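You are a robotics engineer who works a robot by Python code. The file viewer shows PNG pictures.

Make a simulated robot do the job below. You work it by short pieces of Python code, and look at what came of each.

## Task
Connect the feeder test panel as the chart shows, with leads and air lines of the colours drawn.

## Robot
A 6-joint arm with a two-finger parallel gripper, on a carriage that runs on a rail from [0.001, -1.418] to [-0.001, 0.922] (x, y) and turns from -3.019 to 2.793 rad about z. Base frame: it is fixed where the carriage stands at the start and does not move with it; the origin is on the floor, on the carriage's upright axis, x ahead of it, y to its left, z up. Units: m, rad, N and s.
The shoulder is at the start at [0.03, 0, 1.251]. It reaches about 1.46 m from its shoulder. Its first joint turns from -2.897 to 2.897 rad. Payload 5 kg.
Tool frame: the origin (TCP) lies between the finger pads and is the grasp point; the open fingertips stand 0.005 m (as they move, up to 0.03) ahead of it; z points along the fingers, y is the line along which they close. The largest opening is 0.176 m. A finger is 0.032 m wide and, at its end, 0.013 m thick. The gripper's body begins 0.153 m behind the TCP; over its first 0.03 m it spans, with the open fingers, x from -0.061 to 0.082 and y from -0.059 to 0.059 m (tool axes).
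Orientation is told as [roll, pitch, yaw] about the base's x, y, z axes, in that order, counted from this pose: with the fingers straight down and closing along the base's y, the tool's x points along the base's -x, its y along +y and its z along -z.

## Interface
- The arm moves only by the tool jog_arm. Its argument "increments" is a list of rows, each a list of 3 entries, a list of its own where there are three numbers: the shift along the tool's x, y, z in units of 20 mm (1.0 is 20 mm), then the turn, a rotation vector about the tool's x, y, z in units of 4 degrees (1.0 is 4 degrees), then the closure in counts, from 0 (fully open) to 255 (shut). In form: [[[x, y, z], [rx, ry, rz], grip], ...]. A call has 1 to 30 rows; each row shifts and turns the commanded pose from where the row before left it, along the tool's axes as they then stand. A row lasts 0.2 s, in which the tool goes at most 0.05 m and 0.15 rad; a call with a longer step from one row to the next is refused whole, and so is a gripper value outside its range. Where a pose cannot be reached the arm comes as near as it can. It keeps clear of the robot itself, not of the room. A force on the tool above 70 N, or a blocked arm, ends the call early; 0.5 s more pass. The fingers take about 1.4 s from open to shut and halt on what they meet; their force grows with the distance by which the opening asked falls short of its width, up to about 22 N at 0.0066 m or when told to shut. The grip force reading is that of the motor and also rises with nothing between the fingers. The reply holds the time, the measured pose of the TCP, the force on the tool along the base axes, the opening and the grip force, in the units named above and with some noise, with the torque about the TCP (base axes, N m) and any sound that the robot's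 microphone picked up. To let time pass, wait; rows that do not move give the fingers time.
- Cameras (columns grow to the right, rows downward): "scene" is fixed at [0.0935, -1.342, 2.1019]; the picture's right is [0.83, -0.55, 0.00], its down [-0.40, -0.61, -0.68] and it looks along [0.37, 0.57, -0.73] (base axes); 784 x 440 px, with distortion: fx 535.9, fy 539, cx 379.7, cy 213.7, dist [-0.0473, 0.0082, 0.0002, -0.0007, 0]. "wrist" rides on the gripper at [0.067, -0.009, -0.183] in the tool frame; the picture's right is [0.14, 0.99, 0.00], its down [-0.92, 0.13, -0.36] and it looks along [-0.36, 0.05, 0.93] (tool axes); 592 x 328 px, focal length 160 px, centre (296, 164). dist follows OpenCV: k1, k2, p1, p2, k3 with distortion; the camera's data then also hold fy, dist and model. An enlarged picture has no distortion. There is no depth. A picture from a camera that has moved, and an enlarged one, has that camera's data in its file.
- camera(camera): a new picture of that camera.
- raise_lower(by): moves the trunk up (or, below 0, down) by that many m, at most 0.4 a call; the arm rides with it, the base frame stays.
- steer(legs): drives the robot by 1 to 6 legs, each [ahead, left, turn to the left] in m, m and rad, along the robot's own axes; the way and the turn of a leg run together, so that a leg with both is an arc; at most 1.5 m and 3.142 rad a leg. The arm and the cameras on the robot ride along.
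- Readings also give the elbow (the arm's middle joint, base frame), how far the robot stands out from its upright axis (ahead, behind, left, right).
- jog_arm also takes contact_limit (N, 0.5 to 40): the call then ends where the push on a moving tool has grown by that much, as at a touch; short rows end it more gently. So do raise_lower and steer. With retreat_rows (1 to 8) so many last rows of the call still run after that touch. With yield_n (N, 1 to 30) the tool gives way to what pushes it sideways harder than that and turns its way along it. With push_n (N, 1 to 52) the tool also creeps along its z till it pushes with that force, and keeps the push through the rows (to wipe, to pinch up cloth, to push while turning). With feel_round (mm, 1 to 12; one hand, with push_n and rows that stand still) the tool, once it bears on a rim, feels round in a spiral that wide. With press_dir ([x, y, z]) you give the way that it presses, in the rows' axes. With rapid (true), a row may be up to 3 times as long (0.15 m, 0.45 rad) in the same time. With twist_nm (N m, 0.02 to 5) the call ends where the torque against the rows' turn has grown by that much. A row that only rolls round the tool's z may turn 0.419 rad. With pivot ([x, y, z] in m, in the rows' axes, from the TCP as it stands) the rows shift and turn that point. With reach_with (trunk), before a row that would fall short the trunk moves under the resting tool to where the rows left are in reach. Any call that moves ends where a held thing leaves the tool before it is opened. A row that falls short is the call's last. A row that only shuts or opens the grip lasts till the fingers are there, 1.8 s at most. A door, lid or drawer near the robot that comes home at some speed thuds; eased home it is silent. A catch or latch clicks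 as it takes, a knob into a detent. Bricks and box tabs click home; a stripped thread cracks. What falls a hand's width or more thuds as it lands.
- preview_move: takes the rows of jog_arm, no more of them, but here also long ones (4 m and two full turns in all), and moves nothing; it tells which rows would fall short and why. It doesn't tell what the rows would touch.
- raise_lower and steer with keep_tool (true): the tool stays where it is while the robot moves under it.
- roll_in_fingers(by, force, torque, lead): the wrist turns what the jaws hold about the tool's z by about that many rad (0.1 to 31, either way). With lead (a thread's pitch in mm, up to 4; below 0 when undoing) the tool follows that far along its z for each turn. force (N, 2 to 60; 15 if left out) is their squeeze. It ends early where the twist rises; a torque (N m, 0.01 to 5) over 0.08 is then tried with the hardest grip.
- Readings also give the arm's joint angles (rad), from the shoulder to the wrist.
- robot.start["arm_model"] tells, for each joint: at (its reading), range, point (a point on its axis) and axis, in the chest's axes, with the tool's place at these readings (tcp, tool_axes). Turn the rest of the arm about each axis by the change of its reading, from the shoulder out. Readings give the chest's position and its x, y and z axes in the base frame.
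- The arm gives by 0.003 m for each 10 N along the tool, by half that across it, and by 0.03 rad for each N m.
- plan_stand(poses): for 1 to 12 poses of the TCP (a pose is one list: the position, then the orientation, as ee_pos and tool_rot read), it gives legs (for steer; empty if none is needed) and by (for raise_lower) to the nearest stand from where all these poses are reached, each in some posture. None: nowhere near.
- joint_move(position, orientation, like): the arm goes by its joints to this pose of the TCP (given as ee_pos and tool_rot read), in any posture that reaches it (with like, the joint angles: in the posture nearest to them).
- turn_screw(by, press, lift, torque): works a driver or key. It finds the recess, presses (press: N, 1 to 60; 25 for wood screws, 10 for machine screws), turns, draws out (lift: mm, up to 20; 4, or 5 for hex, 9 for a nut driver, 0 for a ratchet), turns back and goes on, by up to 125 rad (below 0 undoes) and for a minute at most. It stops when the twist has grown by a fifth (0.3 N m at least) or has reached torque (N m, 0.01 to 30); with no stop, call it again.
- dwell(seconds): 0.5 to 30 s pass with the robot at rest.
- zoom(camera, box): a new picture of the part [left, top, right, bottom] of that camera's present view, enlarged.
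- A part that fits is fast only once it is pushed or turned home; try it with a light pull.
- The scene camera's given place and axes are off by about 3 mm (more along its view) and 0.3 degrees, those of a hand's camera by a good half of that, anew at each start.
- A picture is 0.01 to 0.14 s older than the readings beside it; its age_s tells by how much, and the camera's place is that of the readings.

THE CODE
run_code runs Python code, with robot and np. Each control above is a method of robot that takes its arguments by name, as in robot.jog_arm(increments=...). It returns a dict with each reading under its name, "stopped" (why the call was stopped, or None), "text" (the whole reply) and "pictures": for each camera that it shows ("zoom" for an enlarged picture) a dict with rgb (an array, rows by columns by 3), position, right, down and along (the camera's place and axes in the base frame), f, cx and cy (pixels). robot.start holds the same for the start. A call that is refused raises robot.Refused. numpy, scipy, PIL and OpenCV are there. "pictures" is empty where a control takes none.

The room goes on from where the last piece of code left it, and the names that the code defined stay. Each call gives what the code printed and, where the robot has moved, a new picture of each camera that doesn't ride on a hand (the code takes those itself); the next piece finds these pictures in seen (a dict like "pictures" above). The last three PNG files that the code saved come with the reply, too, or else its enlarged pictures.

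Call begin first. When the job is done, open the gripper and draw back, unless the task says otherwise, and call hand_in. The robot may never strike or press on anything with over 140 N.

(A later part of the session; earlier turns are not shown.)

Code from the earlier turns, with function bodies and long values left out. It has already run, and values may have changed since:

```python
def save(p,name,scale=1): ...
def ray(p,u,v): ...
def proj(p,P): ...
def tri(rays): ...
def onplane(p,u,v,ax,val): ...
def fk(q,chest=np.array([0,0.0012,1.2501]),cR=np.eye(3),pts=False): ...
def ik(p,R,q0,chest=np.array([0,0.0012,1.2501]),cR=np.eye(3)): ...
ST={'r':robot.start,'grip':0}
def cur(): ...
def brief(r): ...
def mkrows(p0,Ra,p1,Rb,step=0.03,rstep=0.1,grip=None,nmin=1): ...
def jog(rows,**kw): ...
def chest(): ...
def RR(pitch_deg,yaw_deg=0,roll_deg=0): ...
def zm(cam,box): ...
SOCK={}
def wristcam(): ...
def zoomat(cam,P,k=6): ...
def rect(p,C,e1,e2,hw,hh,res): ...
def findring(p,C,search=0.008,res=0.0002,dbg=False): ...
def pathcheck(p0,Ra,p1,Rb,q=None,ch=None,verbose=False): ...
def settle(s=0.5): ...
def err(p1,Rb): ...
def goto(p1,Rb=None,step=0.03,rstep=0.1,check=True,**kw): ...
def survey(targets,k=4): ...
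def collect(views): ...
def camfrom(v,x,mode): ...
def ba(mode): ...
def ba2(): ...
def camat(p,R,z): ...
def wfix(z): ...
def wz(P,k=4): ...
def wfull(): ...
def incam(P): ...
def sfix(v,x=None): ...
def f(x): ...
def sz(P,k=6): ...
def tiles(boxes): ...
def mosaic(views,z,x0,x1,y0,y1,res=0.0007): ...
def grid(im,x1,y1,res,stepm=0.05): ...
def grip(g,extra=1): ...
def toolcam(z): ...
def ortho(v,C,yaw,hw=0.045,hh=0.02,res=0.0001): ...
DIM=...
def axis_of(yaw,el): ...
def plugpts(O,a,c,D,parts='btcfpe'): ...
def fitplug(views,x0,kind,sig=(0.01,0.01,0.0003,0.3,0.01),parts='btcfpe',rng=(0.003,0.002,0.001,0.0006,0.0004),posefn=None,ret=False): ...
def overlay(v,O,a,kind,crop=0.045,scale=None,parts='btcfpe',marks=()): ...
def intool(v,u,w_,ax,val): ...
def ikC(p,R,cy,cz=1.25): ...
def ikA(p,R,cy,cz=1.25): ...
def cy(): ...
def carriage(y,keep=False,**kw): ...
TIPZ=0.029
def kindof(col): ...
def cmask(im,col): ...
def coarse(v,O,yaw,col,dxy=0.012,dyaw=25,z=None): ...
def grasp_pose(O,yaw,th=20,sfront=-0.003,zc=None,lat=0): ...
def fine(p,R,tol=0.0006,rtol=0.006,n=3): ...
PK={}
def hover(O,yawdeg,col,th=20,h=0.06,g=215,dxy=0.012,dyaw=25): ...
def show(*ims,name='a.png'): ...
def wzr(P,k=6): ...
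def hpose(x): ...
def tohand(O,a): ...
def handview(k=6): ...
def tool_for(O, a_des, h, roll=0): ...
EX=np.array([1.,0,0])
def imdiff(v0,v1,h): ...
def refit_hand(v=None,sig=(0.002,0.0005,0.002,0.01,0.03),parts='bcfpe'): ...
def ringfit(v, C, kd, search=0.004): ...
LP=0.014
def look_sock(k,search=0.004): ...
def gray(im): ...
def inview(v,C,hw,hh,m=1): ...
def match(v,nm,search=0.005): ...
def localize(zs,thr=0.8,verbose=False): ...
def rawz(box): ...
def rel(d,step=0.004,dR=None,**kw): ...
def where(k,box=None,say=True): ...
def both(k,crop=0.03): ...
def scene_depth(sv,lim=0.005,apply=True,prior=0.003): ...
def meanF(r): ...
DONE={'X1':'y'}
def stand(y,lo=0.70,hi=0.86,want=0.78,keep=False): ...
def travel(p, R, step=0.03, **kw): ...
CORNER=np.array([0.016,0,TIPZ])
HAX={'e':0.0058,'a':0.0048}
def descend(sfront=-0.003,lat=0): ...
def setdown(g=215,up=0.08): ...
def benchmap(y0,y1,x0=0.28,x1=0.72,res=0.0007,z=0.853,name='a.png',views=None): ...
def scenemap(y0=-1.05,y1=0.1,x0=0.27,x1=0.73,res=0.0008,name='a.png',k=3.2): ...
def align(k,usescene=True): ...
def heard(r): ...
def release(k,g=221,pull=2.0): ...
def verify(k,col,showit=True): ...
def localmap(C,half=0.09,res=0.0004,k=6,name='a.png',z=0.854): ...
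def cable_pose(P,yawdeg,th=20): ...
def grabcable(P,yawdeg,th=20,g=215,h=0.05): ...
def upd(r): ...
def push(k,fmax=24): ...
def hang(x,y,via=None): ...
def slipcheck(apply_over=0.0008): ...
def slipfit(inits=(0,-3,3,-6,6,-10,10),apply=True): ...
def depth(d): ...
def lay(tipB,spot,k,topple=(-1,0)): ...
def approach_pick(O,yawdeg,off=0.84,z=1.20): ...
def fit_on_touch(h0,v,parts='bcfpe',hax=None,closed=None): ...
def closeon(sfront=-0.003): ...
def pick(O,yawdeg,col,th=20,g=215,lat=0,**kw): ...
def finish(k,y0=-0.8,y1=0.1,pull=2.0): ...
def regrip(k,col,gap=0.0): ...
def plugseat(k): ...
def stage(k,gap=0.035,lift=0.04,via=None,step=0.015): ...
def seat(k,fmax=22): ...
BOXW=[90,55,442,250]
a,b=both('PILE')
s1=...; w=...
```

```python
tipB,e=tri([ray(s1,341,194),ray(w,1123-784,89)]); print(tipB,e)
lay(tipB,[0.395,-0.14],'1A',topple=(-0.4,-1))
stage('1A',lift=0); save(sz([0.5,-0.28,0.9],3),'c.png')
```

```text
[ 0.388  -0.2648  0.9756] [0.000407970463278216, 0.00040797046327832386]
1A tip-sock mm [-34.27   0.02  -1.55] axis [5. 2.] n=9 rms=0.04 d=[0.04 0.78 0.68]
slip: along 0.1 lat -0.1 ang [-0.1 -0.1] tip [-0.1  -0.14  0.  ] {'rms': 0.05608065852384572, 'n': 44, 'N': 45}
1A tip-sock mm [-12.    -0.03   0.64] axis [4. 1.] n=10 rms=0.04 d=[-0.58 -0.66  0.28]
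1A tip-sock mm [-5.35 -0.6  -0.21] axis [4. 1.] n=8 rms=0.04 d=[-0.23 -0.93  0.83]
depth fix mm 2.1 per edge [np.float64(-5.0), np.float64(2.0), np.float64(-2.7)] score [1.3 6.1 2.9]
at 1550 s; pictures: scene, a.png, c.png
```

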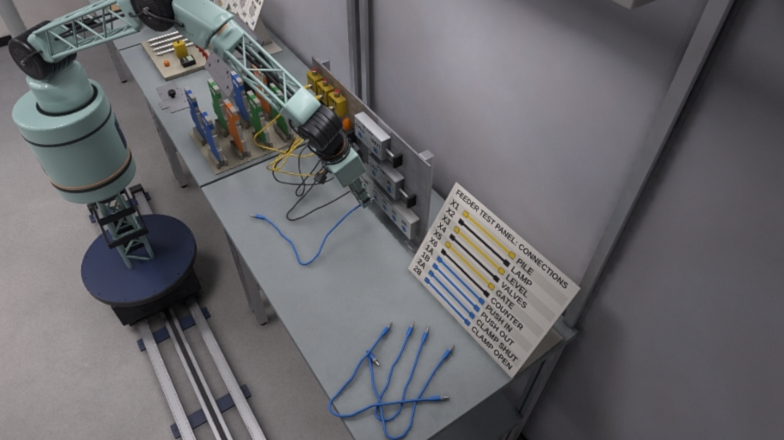

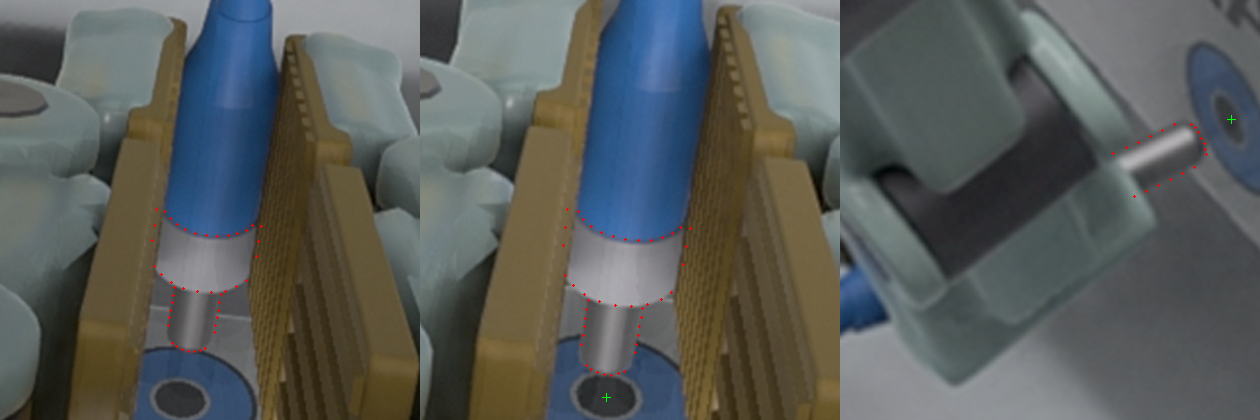

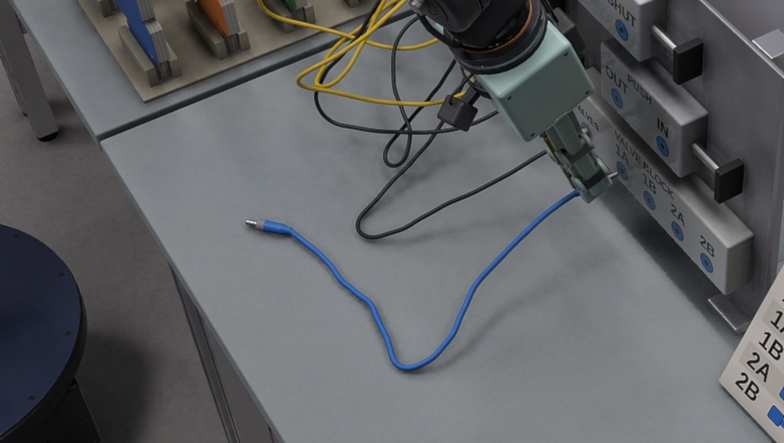

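```python
finish('1A',y0=-1.05)
```

```text
1A tip-sock mm [-1.72 -0.06 -0.31] axis [4. 1.] n=8 rms=0.03 d=[-0.21 -0.28  0.13]
1A tip-sock mm [ 5.15  0.47 -0.43] axis [ 1. -6.] n=9 rms=0.03 d=[ 0.16  0.6  -0.51]
push False [-4.46 -1.58 -1.17]
   >> 1558.3 heard: snap
1A tip-sock mm [15.29  0.26 -0.26] axis [  3. -16.] n=9 rms=0.04 d=[0.09 0.96 0.18]
forces [[-4.3, 0.5, -0.9], [-9.1, 0.4, -0.7], [-10.9, 0.2, -1.2], [-11.2, -0.7, -1.6], [-17.0, 1.6, -2.0]]
pushed True
1A tip-sock mm [15.29  0.48 -0.01] axis [2. 1.] n=9 rms=0.04 d=[-0.67 -1.05 -0.14]
pull test [-4.8, 0.8, 5.6]
1A seat mm [ 0.1  0.1 -0. ] [-0.3 -0. ] {'rms': 0.08197662983185829, 'n': 35, 'N': 35} 13
released True
at 1572 s; pictures: scene, a.png, m.png
```

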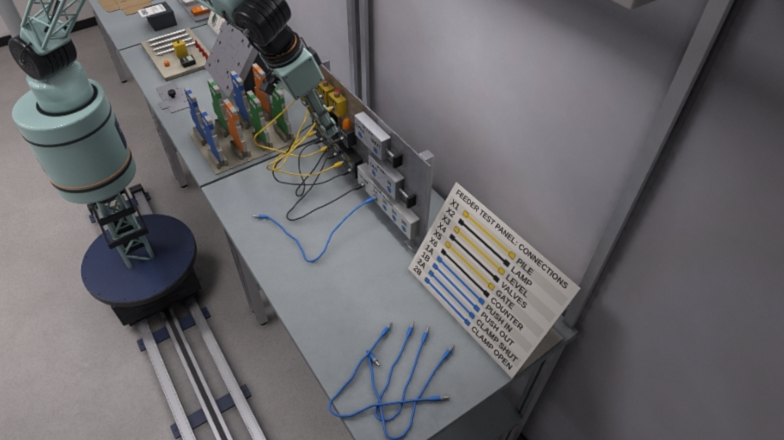

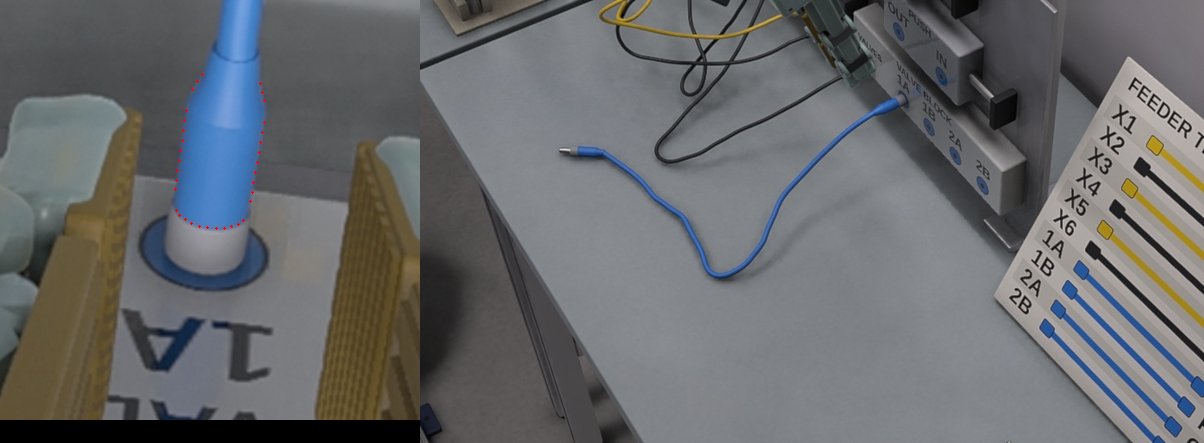

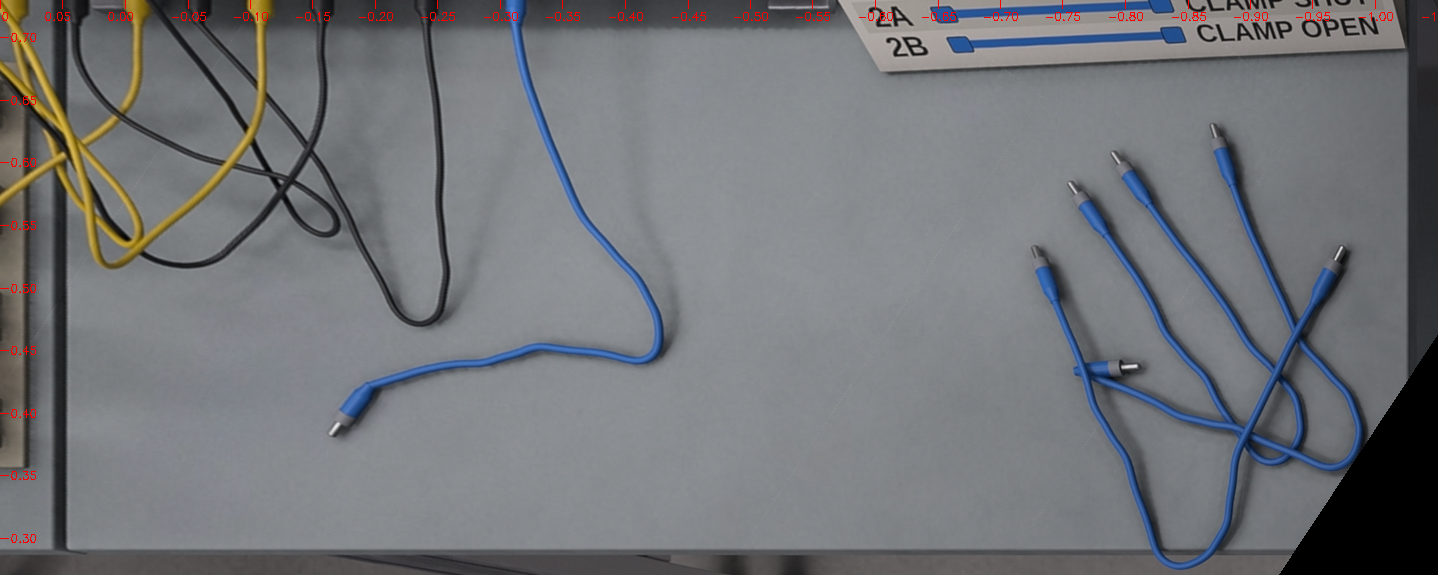

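```python
approach_pick([0.52,-0.733],20,off=0.80,z=1.2)
if pick([0.52,-0.733],20,'b'):
    s1,w=hang(0.47,-0.72,via=[[0.50,-0.80,1.10],[0.53,-0.90,1.30],[0.55,-0.92,1.46]])
```

```text
stand 0.8 [1.169, 0.777, 0.0, 1.353, 0.412, 1.031, -1.735]
plug [ 0.5237 -0.7327  0.8539] yaw 23.6 el -0.3 score 0.99 {'rms': 0.0985590628359987, 'n': 60, 'N': 69}
refit [ 0.5235 -0.7329  0.8536] [23.3 -0.6] {'rms': 0.07694327579103233, 'n': 57, 'N': 69}
down True [-1.   1.7  0.8] [0.03, -0.2, 0.5]
open: front corner -2.8 lateral -1.0 side -0.1 {'rms': 0.0597884941337008, 'n': 52, 'N': 69}
closed 0.0124 21.6 [0.05, -0.18, 1.6]
in hand [-0.0169  0.0006  0.0359] [-0.1 20. ] front corner -3.2 {'rms': 0.27577499199375755, 'n': 34, 'N': 45}
Traceback (most recent call last):
  File "code108", line 4, in <module>
    s1,w=hang(0.47,-0.72,via=[[0.50,-0.80,1.10],[0.53,-0.90,1.30],[0.55,-0.92,1.46]])
         ~~~~^^^^^^^^^^^^^^^^^^^^^^^^^^^^^^^^^^^^^^^^^^^^^^^^^^^^^^^^^^^^^^^^^^^^^^^^
  File "code71", line 4, in hang
    for pt in via or []: goto(pt,RR(20,0),step=0.012)
                         ~~~~^^^^^^^^^^^^^^^^^^^^^^^^
  File "code12", line 24, in goto
    if not ok: raise RuntimeError('path: '+why)
               ^^^^^^^^^^^^^^^^^^^^^^^^^^^^^^^^
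RuntimeError: path: unreach at 0.67 q=[ 1.18  1.08  0.    0.16  0.33  1.71 -1.1 ]
at 1600 s; pictures: scene, p.png
```

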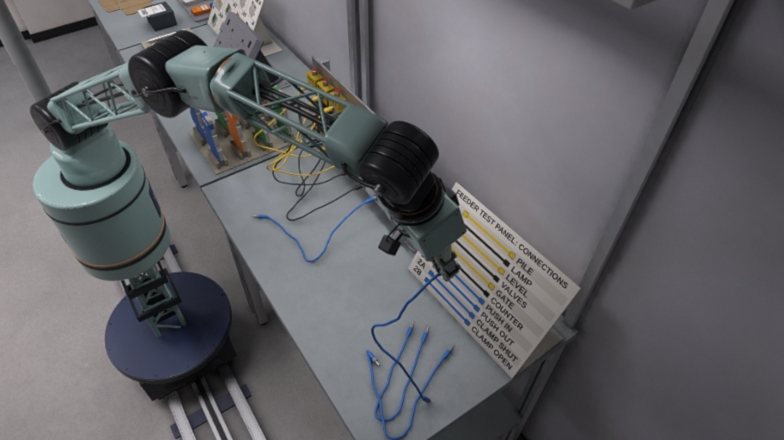

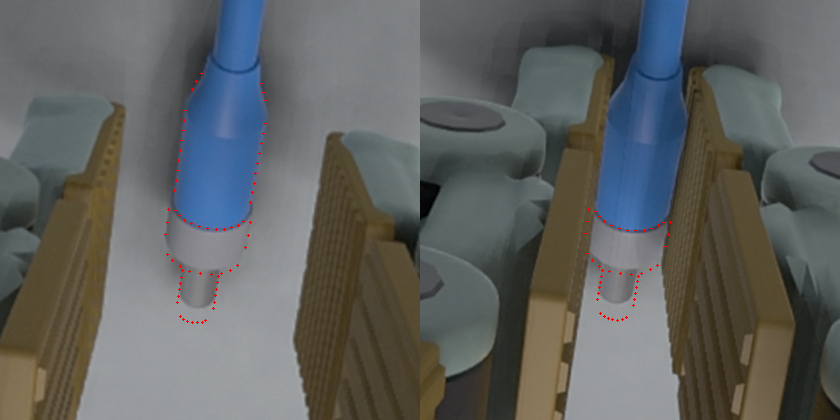

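```python
carriage(-0.12,keep=True); goto([0.55,-0.92,1.46],RR(20,0),step=0.012); settle(1)
def freefit(v=None,inits=(0,5,10,15,-5),hax=None):
    # pitch free, lowest point of the plug on the bench plane as at the grasp
    v=PK['hv'] if v is None else v; kd=PK['kd']; D=DIM[kd]; h0=PK['h']; o,b=hpose(h0); up=RR(PK['th']).T@[0,0,1]; res=[]
    def pf(y):
        _,b2=hpose(np.r_[0,0,0,y[2],np.radians(PK['th'])+y[3]]); el=up@b2
        low=min(LP*el-D['rp'],0*el-D['rb'],-0.028*el-D['rb'])
        O=o+b*y[0]+np.array([0,1,0])*y[1]; O=O+up*((HAX[kd]-D['rb']-low)-up@(O-CORNER)); return O,b2
    for d in inits:
        y,q,tg=fitplug([v],np.array([0,0,0,np.radians(d)]),kd,sig=(0.004,0.0002,0.004,0.1),posefn=pf,parts='tcfpe',rng=(0.002,0.0015,0.001,0.0006,0.0004),ret=True)
        res.append((tg[0][2].sum(),y,q)); print(d,(y[:2]*1000).round(2),np.degrees(y[2:]).round(1),q,round(res[-1][0],1))
    _,y,q=max(res,key=lambda t:t[0]-20*t[2]['rms']); O,a=pf(y); PK['h']=np.r_[O,y[2],np.radians(PK['th'])+y[3]]
    print(PK['h'],'front corner',(np.array([-0.016,0,TIPZ])-O)@a)
    return overlay(v,O,a,kd,crop=0.04,parts='tcfpe')
im=freefit(inits=(5,10,15)); v=handview(); show(im,overlay(v,*hpose(PK['h']),'a',crop=0.04,parts='tcfpe'),name='p.png')
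goto([0.47,-0.76,1.46],RR(20,0),step=0.01); settle(2.5)
w=wfix(zm('wrist',[148,0,444,164])); s1=sz([0.43,-0.76,0.95],3); show(s1['rgb'],w['rgb'])
```

```text
5 [-1.98 -0.1 ] [-0.1  8.8] {'rms': 0.06719758716988529, 'n': 46, 'N': 51} 29.2
10 [-1.98 -0.1 ] [-0.1  8.9] {'rms': 0.08929166938279094, 'n': 46, 'N': 51} 29.2
15 [-1.99 -0.11] [-0.1  8.9] {'rms': 0.07237805476702515, 'n': 47, 'N': 51} 29.1
[-0.015   0.0005  0.0352 -0.0023  0.503 ] front corner -0.0021481069476208653
at 1619 s; pictures: scene, p.png, a.png
```

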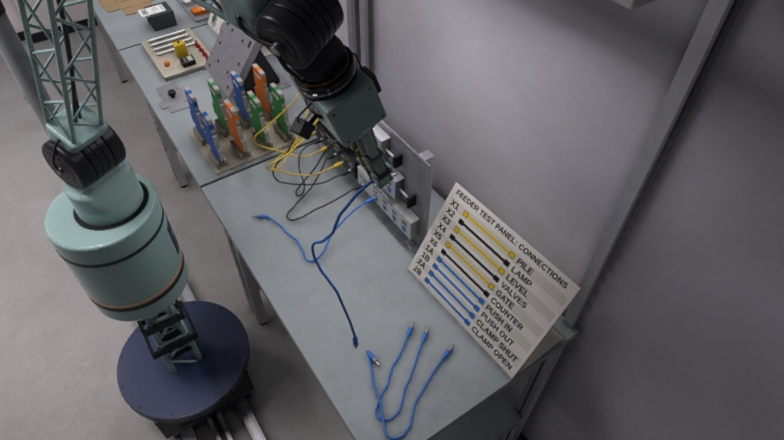

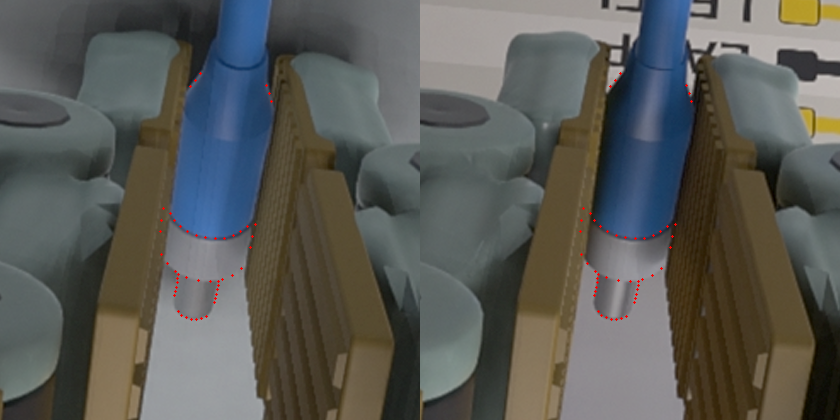

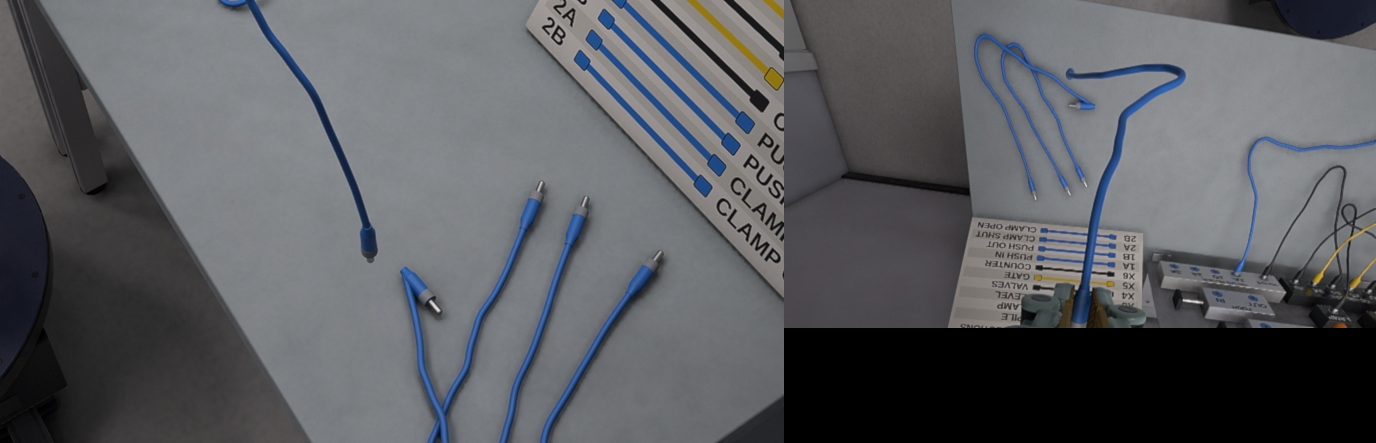

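```python
OFF=0.86
def stage(k,gap=0.035,lift=0.04,via=None,step=0.015):
    tp,tR=tool_for(SOCK[k]-EX*(LP+gap),EX,PK['h'])
    if lift: rel([0,0,lift],step=0.008)
    for pt in (via or []): goto(pt[0],pt[1],step=step)
    p,R=cur()
    if not(0.64<=cy()-tp[1]<=0.90): carriage(np.clip(tp[1]+OFF,p[1]+0.62,p[1]+0.93),keep=True)
    goto(tp-EX*0.02+[0,0,0.005],tR,step=step)
    if not(OFF-0.025<=cy()-tp[1]<=OFF+0.04): carriage(tp[1]+OFF,keep=True)
    goto(tp,tR,step=0.008); settle()
    if np.linalg.norm(err(tp,tR)[1])>0.005: rel([0,0,0],dR=tR@cur()[1].T); settle()
    return align(k)
tipB,e=tri([ray(s1,370,262),ray(w,1071-784,72)]); print(tipB,e)
lay(tipB,[0.365,-0.73],'1B',topple=(-0.25,1))
stage('1B',lift=0); save(sz([0.5,-0.53,0.9],3),'c.png'); print(ST['r']['joint angles'])
```

```text
[ 0.3784 -0.805   0.9921] [0.0008613984046467349, 0.000861398404646634]
1B tip-sock mm [-35.51  -1.02  -0.56] axis [-5. -5.] n=7 rms=0.04 d=[ 0.46 -0.27 -0.13]
slip: along 0.13 lat 0.05 ang [-0.2 -0.3] tip [-0.21 -0.09 -0.11] {'rms': 0.054728315023758536, 'n': 43, 'N': 45}
1B tip-sock mm [-11.26  -0.36  -0.38] axis [-5. -3.] n=7 rms=0.03 d=[ 0.46 -0.38 -0.94]
1B tip-sock mm [-5.69 -0.21 -0.46] axis [-4. -4.] n=7 rms=0.02 d=[ 0.25 -0.58  0.63]
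depth fix mm 1.5 per edge [np.float64(-1.4), np.float64(1.4), np.float64(-3.0)] score [1.2 5.8 3.9]
[1.073, 1.075, 0.0, 1.203, 0.681, 0.73, -1.553]
at 1663 s; pictures: scene, a.png, c.png
```

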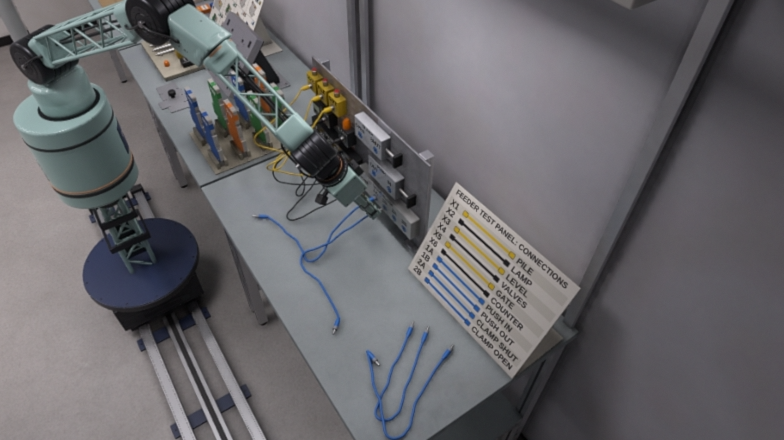

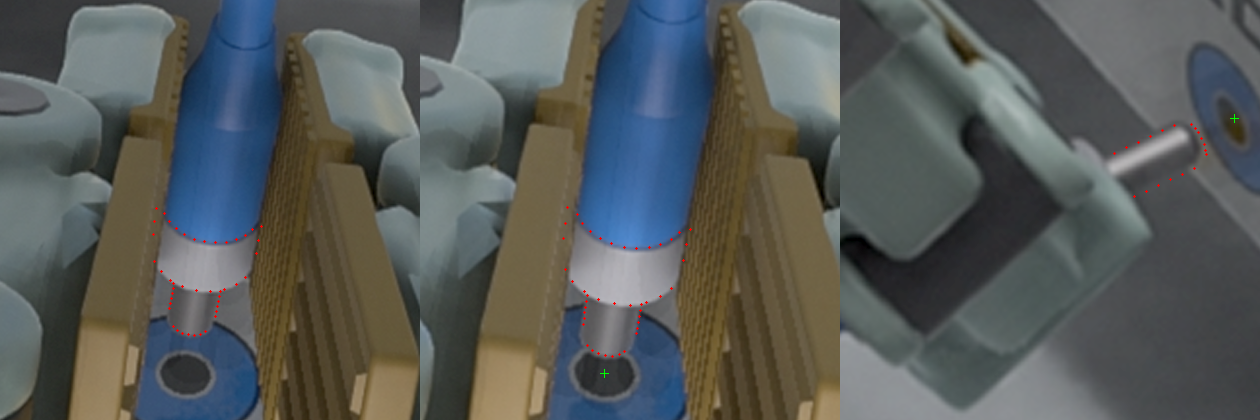

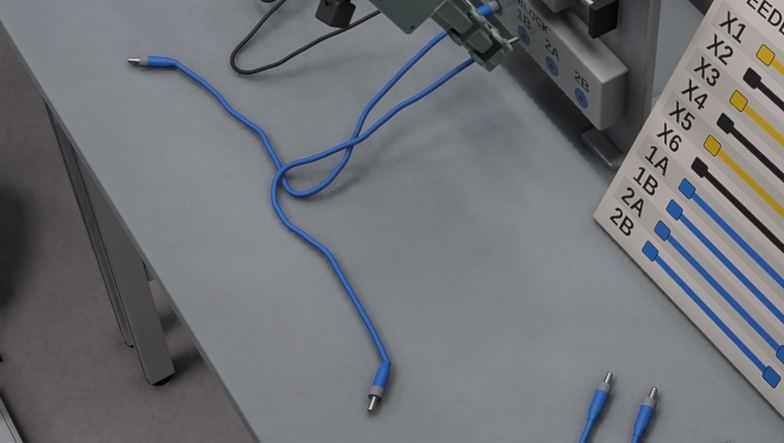

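```python
finish('1B',y0=-1.05)
```

```text
1B tip-sock mm [-2.08  0.39  0.6 ] axis [-4. -4.] n=5 rms=0.02 d=[ 0.07 -0.19 -0.42]
1B tip-sock mm [-1.25 -0.19 -0.45] axis [-5. -4.] n=5 rms=0.03 d=[ 0.2  -0.94  0.74]
1B tip-sock mm [ 5.41  0.23 -1.03] axis [ -1. -10.] n=4 rms=0.02 d=[-0.1   0.39 -0.78]
push False [-3.54  1.56 -2.66]
   >> 1672.7 heard: snap
1B tip-sock mm [14.97  0.04 -1.01] axis [ -4. -17.] n=4 rms=0.02 d=[-0.07  0.52 -0.45]
forces [[-3.3, -1.0, -3.3], [-9.3, 3.7, -0.7], [-8.8, 1.7, -3.0], [-11.8, 0.6, -2.8], [-17.9, -0.1, -2.3]]
pushed True
1B tip-sock mm [14.94  0.03 -0.93] axis [-2. -6.] n=4 rms=0.04 d=[-0.07  0.54 -0.45]
pull test [-8.3, -1.9, 2.5]
1B seat mm [-0.  0. -0.] [-0.4 -0. ] {'rms': 0.08147508011942856, 'n': 35, 'N': 35} 8
released True
at 1686 s; pictures: scene, a.png, m.png
```

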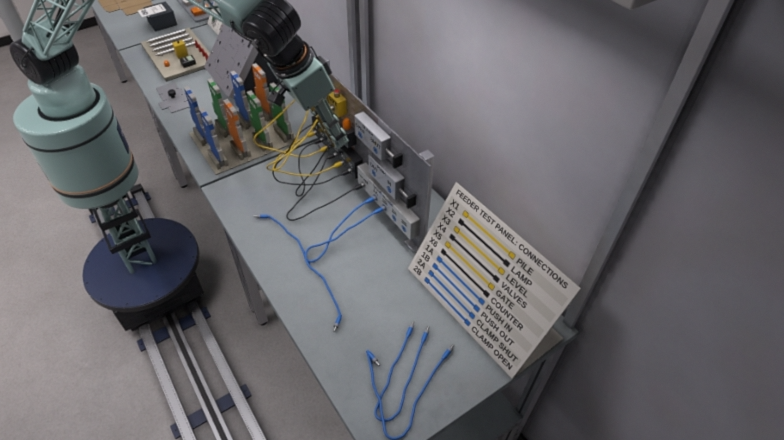

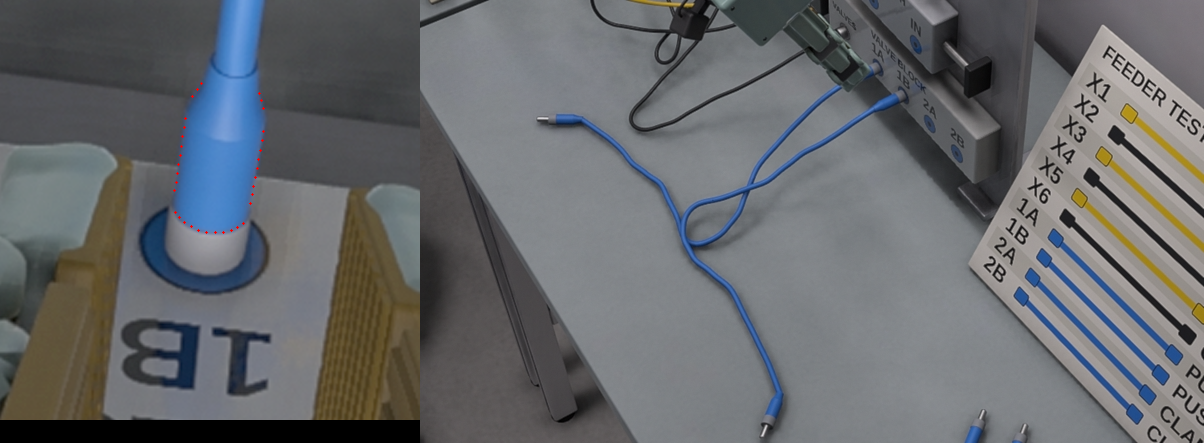

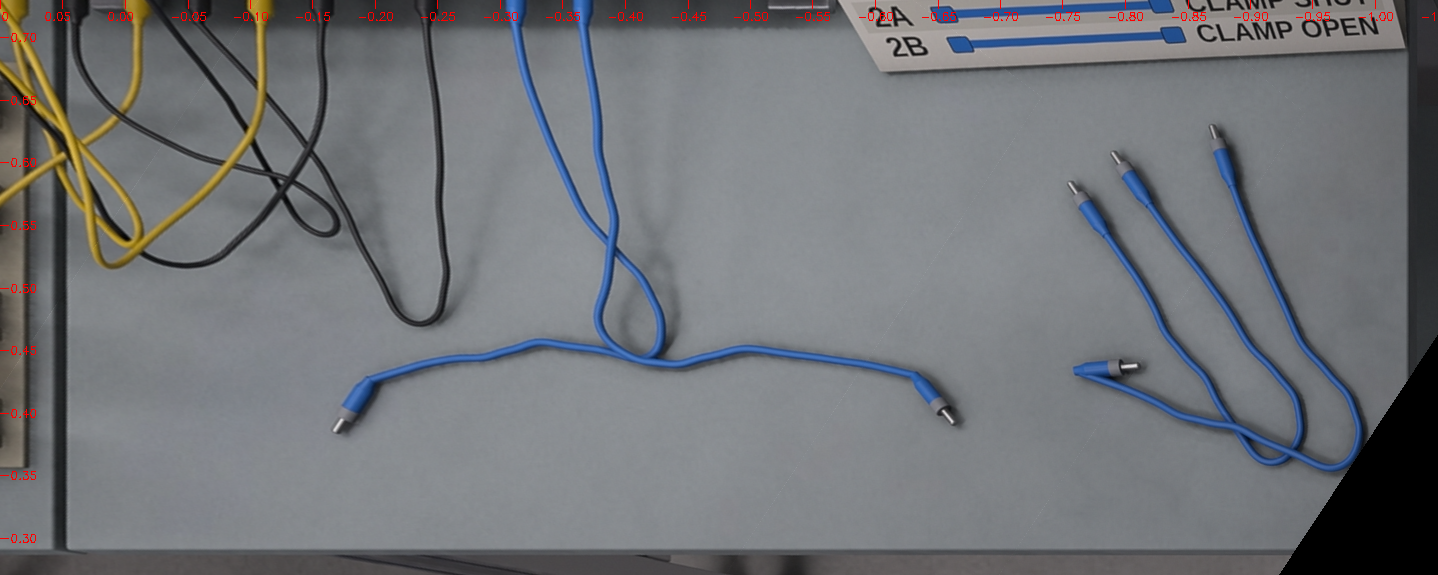

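```python
OFF=0.81
approach_pick([0.402,-0.655],-141,off=0.84,z=1.2)
if pick([0.402,-0.655],-141,'b'):
    rel([0.01,0.02,0.08],step=0.008); goto([0.43,-0.58,1.10],RR(20,-70),step=0.012); goto([0.45,-0.54,1.14],RR(20,0),step=0.012)
    carriage(cy()+0.17); settle(); brief(ST['r'])
    stage('OUT',lift=0,step=0.01); save(sz([0.52,-0.40,0.95],3.5),'c.png')
```

```text
stand 0.86 [1.019, 0.801, 0.0, 1.299, -0.407, 1.031, 1.644]
plug [ 0.4014 -0.659   0.8538] yaw -139.2 el -0.1 score 0.99 {'rms': 0.1005232748545275, 'n': 66, 'N': 69}
refit [ 0.4016 -0.6584  0.8539] [-140.    -0.2] {'rms': 0.018379170584492312, 'n': 63, 'N': 69}
down True [-0.1  1.3  3. ] [0.47, -0.03, 0.26]
open: front corner -3.6 lateral 0.4 side -0.3 {'rms': 0.056819421525073445, 'n': 67, 'N': 69}
closed 0.012 21.7 [0.25, 0.13, 0.25]
in hand [-0.0173  0.0006  0.036 ] [-0.  20.4] front corner -3.7 {'rms': 0.056804582824221156, 'n': 45, 'N': 45}
t=1717.7 p=[0.4494, -0.3747, 1.1395] rot=[-0.007, -0.343, 0.009] F=[0.4, 1.2, 0.5] T=[-0.01, 0.01, 0.0] w=0.012 gf=21.6 stop=None ['mean force: [-0.04, 0.38, 0.12]']
OUT tip-sock mm [-34.59   1.3   -0.63] axis [-0. -1.] n=15 rms=0.05 d=[ 0.57 -0.15  0.99]
slip: along -0.27 lat -0.12 ang [-0.5 -1.3] tip [-0.01 -0.44 -0.84] {'rms': 0.09125065755362499, 'n': 42, 'N': 45}
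OUT tip-sock mm [-12.57  -0.21  -0.22] axis [-0. -1.] n=15 rms=0.06 d=[ 0.47 -0.05  0.48]
OUT tip-sock mm [-4.12 -0.07  0.33] axis [ 0. -1.] n=14 rms=0.05 d=[0.83 0.38 0.94]
depth fix mm -0.3 per edge [np.float64(-5.0), np.float64(2.8), np.float64(-2.0)] score [3.7 2.7 3.5]
at 1730 s; pictures: scene, p.png, a.png, c.png
```

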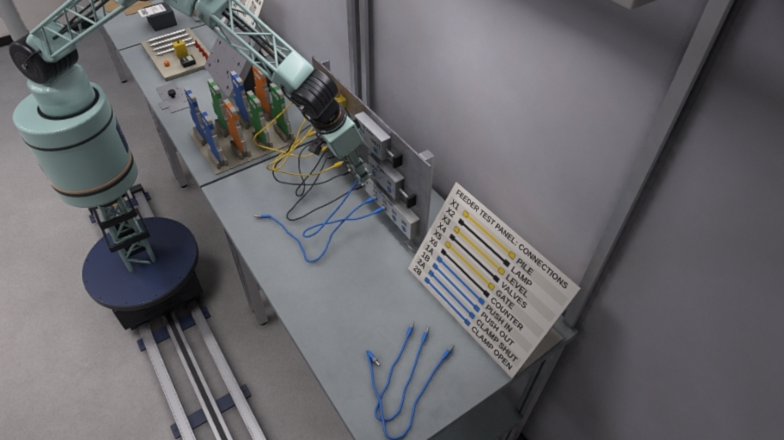

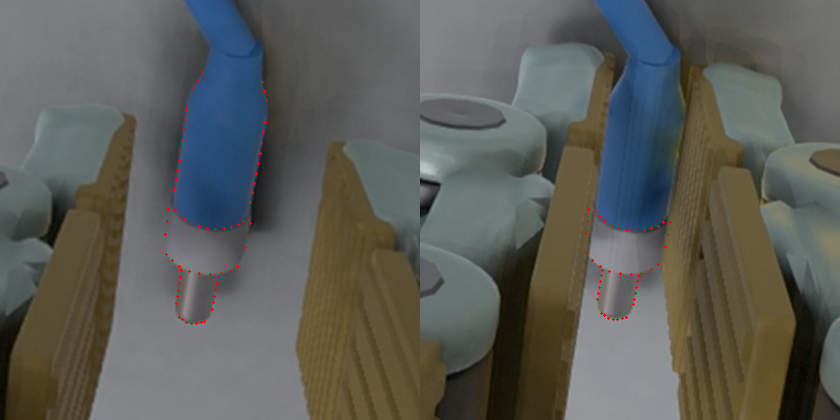

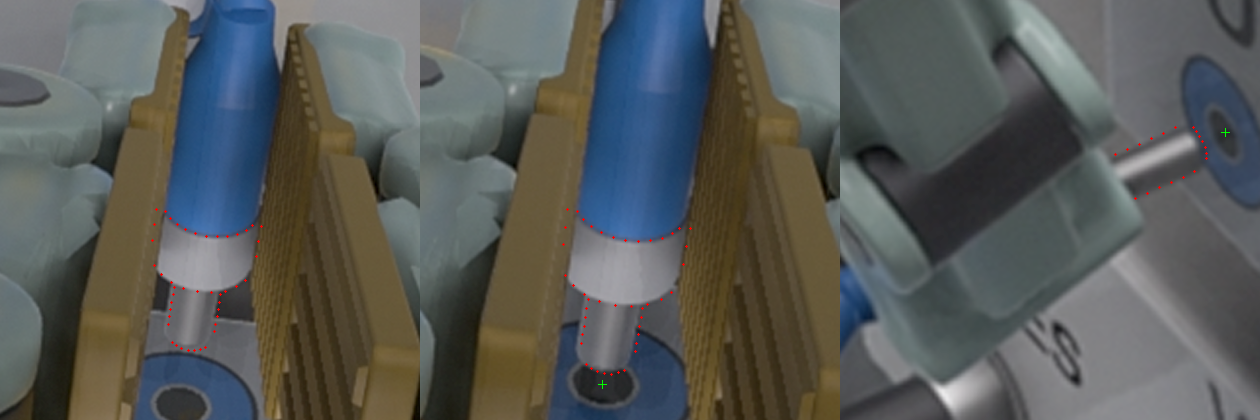

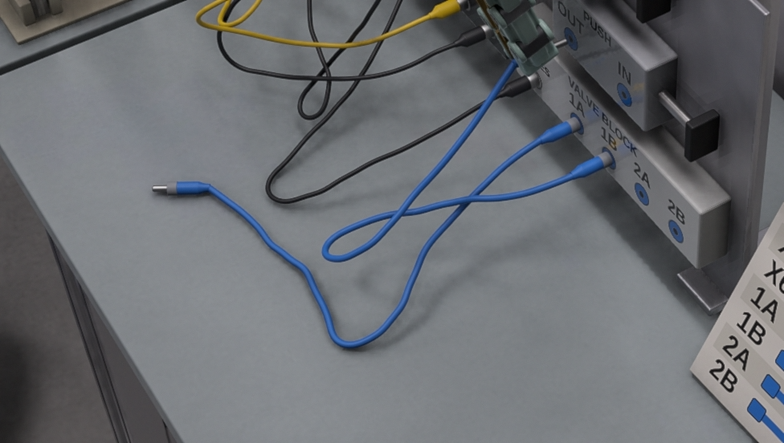

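```python
PK['h']=PK['h'].copy(); PK['h'][1]-=0.0003; PK['e']=where('OUT')[0]
finish('OUT',y0=-1.05)
```

```text
OUT tip-sock mm [-4.12 -0.37  0.33] axis [ 0. -1.] n=14 rms=0.04 d=[0.83 0.38 0.95]
OUT tip-sock mm [-2.41  0.22  0.07] axis [ 0. -1.] n=15 rms=0.04 d=[-0.96  0.26 -0.51]
OUT tip-sock mm [ 5.14  0.18 -0.12] axis [-0. -4.] n=15 rms=0.04 d=[ 0.26 -0.88 -0.5 ]
push False [-4.5  -0.25  0.2 ]
   >> 1738.9 heard: snap
OUT tip-sock mm [14.62 -0.59 -0.  ] axis [ -0. -13.] n=16 rms=0.05 d=[-0.3  -1.11 -0.38]
forces [[-4.4, 0.4, 0.6], [-7.7, 1.6, -0.4], [-9.4, 0.3, -1.1], [-9.8, 0.8, -1.3], [-15.9, 2.3, -1.1]]
pushed True
OUT tip-sock mm [14.7  -0.12  0.2 ] axis [-2.  0.] n=16 rms=0.06 d=[-0.4   0.28  1.25]
pull test [-8.0, -1.5, 2.0]
OUT seat mm [ 0.1  0.1 -0. ] [-0.5 -0.1] {'rms': 0.07550869737536031, 'n': 35, 'N': 35} 18
released True
at 1751 s; pictures: scene, a.png, m.png
```

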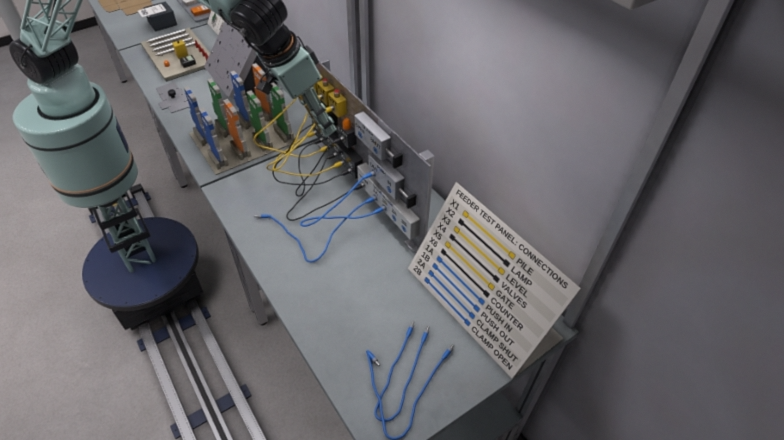

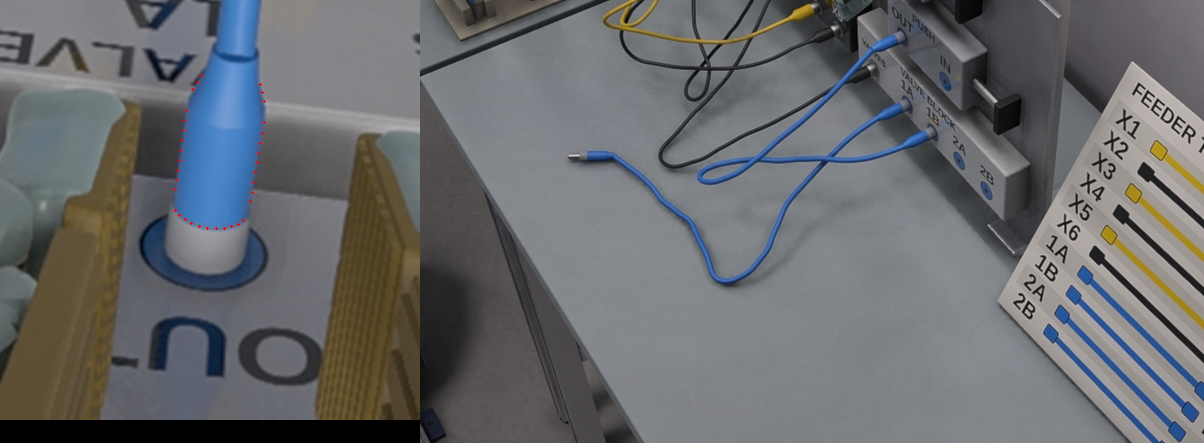

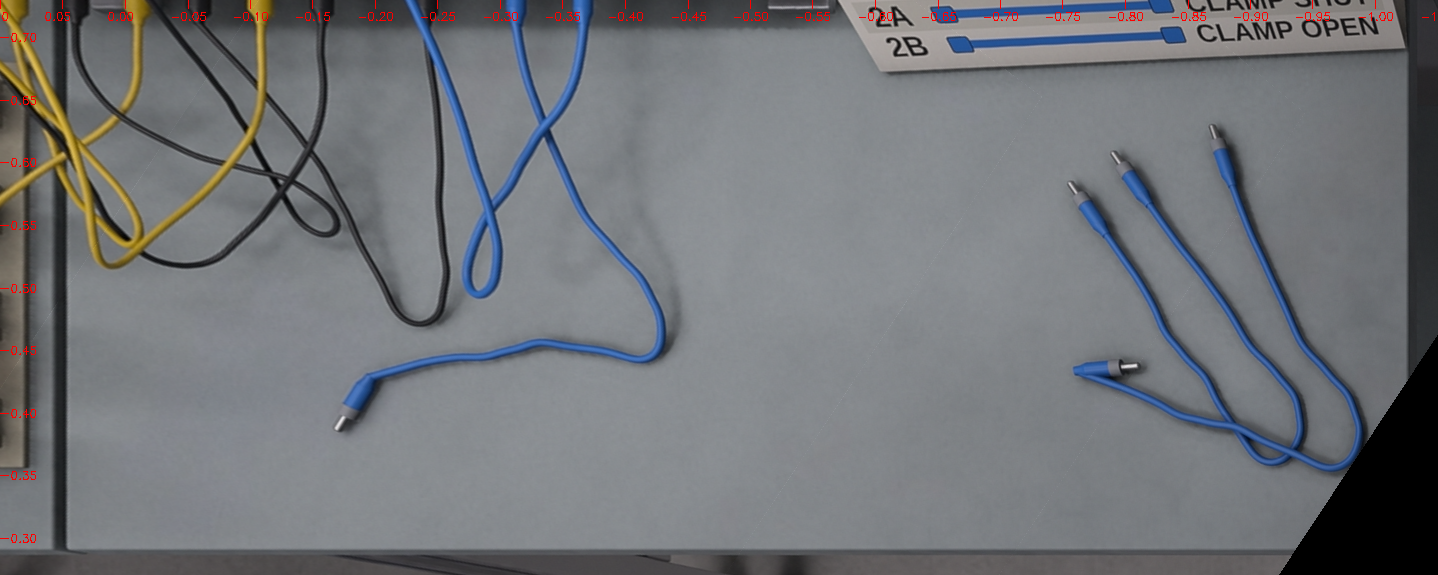

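```python
import inspect
print(cur(), cy())
print(DONE.keys())
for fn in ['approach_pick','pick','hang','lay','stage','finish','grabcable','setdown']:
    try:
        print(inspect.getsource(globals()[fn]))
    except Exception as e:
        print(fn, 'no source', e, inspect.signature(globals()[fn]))
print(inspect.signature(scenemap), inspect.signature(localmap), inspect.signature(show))
```

```text
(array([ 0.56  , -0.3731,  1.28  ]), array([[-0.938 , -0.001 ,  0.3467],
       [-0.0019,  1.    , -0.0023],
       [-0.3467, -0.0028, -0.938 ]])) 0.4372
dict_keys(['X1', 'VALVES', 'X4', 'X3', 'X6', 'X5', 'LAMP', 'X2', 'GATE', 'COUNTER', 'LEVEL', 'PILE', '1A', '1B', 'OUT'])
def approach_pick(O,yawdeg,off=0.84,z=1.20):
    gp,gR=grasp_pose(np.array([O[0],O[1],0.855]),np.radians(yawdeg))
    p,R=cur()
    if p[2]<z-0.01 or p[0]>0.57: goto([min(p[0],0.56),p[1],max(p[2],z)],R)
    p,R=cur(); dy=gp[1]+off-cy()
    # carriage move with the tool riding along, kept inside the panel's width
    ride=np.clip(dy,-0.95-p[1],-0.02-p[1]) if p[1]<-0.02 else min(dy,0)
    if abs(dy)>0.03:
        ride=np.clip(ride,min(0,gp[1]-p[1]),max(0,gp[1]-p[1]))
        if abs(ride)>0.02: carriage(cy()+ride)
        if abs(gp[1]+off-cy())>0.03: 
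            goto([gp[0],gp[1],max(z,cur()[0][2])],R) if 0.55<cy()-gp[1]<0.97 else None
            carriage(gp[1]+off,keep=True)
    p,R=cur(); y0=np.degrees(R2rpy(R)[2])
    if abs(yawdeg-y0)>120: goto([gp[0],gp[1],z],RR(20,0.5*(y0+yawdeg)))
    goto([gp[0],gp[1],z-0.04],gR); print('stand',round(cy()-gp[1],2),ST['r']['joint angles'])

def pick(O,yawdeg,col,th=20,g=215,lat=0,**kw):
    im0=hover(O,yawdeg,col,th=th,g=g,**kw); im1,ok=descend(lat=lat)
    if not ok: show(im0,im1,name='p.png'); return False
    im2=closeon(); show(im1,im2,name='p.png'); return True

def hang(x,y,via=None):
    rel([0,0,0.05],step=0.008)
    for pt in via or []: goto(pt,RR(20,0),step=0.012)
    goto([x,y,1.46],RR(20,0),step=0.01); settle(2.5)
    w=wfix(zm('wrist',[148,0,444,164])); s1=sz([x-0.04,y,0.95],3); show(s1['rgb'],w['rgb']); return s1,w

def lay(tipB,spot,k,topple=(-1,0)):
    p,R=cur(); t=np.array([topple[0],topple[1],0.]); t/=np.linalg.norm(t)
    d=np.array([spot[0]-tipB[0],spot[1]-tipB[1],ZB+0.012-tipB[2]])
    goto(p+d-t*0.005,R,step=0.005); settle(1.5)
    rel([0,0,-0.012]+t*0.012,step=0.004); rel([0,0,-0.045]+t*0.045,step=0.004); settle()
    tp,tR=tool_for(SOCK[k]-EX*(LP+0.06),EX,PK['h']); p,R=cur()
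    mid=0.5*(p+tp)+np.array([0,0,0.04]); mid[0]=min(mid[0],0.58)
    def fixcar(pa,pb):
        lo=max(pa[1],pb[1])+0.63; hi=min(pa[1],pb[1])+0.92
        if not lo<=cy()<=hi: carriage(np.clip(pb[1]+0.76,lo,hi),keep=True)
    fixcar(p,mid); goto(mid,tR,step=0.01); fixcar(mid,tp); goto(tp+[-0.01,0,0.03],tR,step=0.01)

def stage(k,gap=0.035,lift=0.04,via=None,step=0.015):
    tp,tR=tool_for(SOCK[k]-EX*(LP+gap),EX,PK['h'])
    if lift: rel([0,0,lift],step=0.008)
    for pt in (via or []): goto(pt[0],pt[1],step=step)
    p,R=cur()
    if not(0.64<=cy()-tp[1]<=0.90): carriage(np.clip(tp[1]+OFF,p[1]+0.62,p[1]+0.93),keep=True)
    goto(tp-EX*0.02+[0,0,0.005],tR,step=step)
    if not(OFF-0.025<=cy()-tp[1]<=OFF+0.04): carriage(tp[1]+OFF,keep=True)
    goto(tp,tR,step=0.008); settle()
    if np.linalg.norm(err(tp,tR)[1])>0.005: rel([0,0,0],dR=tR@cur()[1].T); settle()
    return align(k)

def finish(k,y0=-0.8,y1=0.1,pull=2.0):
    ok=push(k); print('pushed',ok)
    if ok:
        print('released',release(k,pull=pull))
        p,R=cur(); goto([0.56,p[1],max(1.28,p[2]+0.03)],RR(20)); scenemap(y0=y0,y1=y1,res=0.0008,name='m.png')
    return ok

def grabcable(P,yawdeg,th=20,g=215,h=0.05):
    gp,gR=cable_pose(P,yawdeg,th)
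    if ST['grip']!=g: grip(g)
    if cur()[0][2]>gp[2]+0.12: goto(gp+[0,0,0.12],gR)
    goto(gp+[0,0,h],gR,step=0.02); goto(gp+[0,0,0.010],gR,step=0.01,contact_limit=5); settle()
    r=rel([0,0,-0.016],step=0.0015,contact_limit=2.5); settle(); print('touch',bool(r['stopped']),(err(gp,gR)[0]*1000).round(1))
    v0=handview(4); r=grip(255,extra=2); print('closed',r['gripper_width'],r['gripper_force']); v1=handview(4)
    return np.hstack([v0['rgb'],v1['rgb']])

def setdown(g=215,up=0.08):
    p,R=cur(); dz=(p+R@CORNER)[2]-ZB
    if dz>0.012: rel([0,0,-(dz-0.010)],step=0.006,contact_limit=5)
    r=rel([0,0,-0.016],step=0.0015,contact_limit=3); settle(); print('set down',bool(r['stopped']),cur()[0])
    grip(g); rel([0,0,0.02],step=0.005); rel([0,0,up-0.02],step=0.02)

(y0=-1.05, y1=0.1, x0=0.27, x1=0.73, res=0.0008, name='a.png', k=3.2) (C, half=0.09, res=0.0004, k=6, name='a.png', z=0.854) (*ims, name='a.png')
at 1751 s; pictures: none, as the robot has not moved
```

```python
scenemap(y0=-1.05,y1=0.1,res=0.0008,name='m.png')
localmap([0.55,-0.83],half=0.16,res=0.0004,k=4,name='a.png')
```

```text
at 1751 s; pictures: m.png, a.png
```

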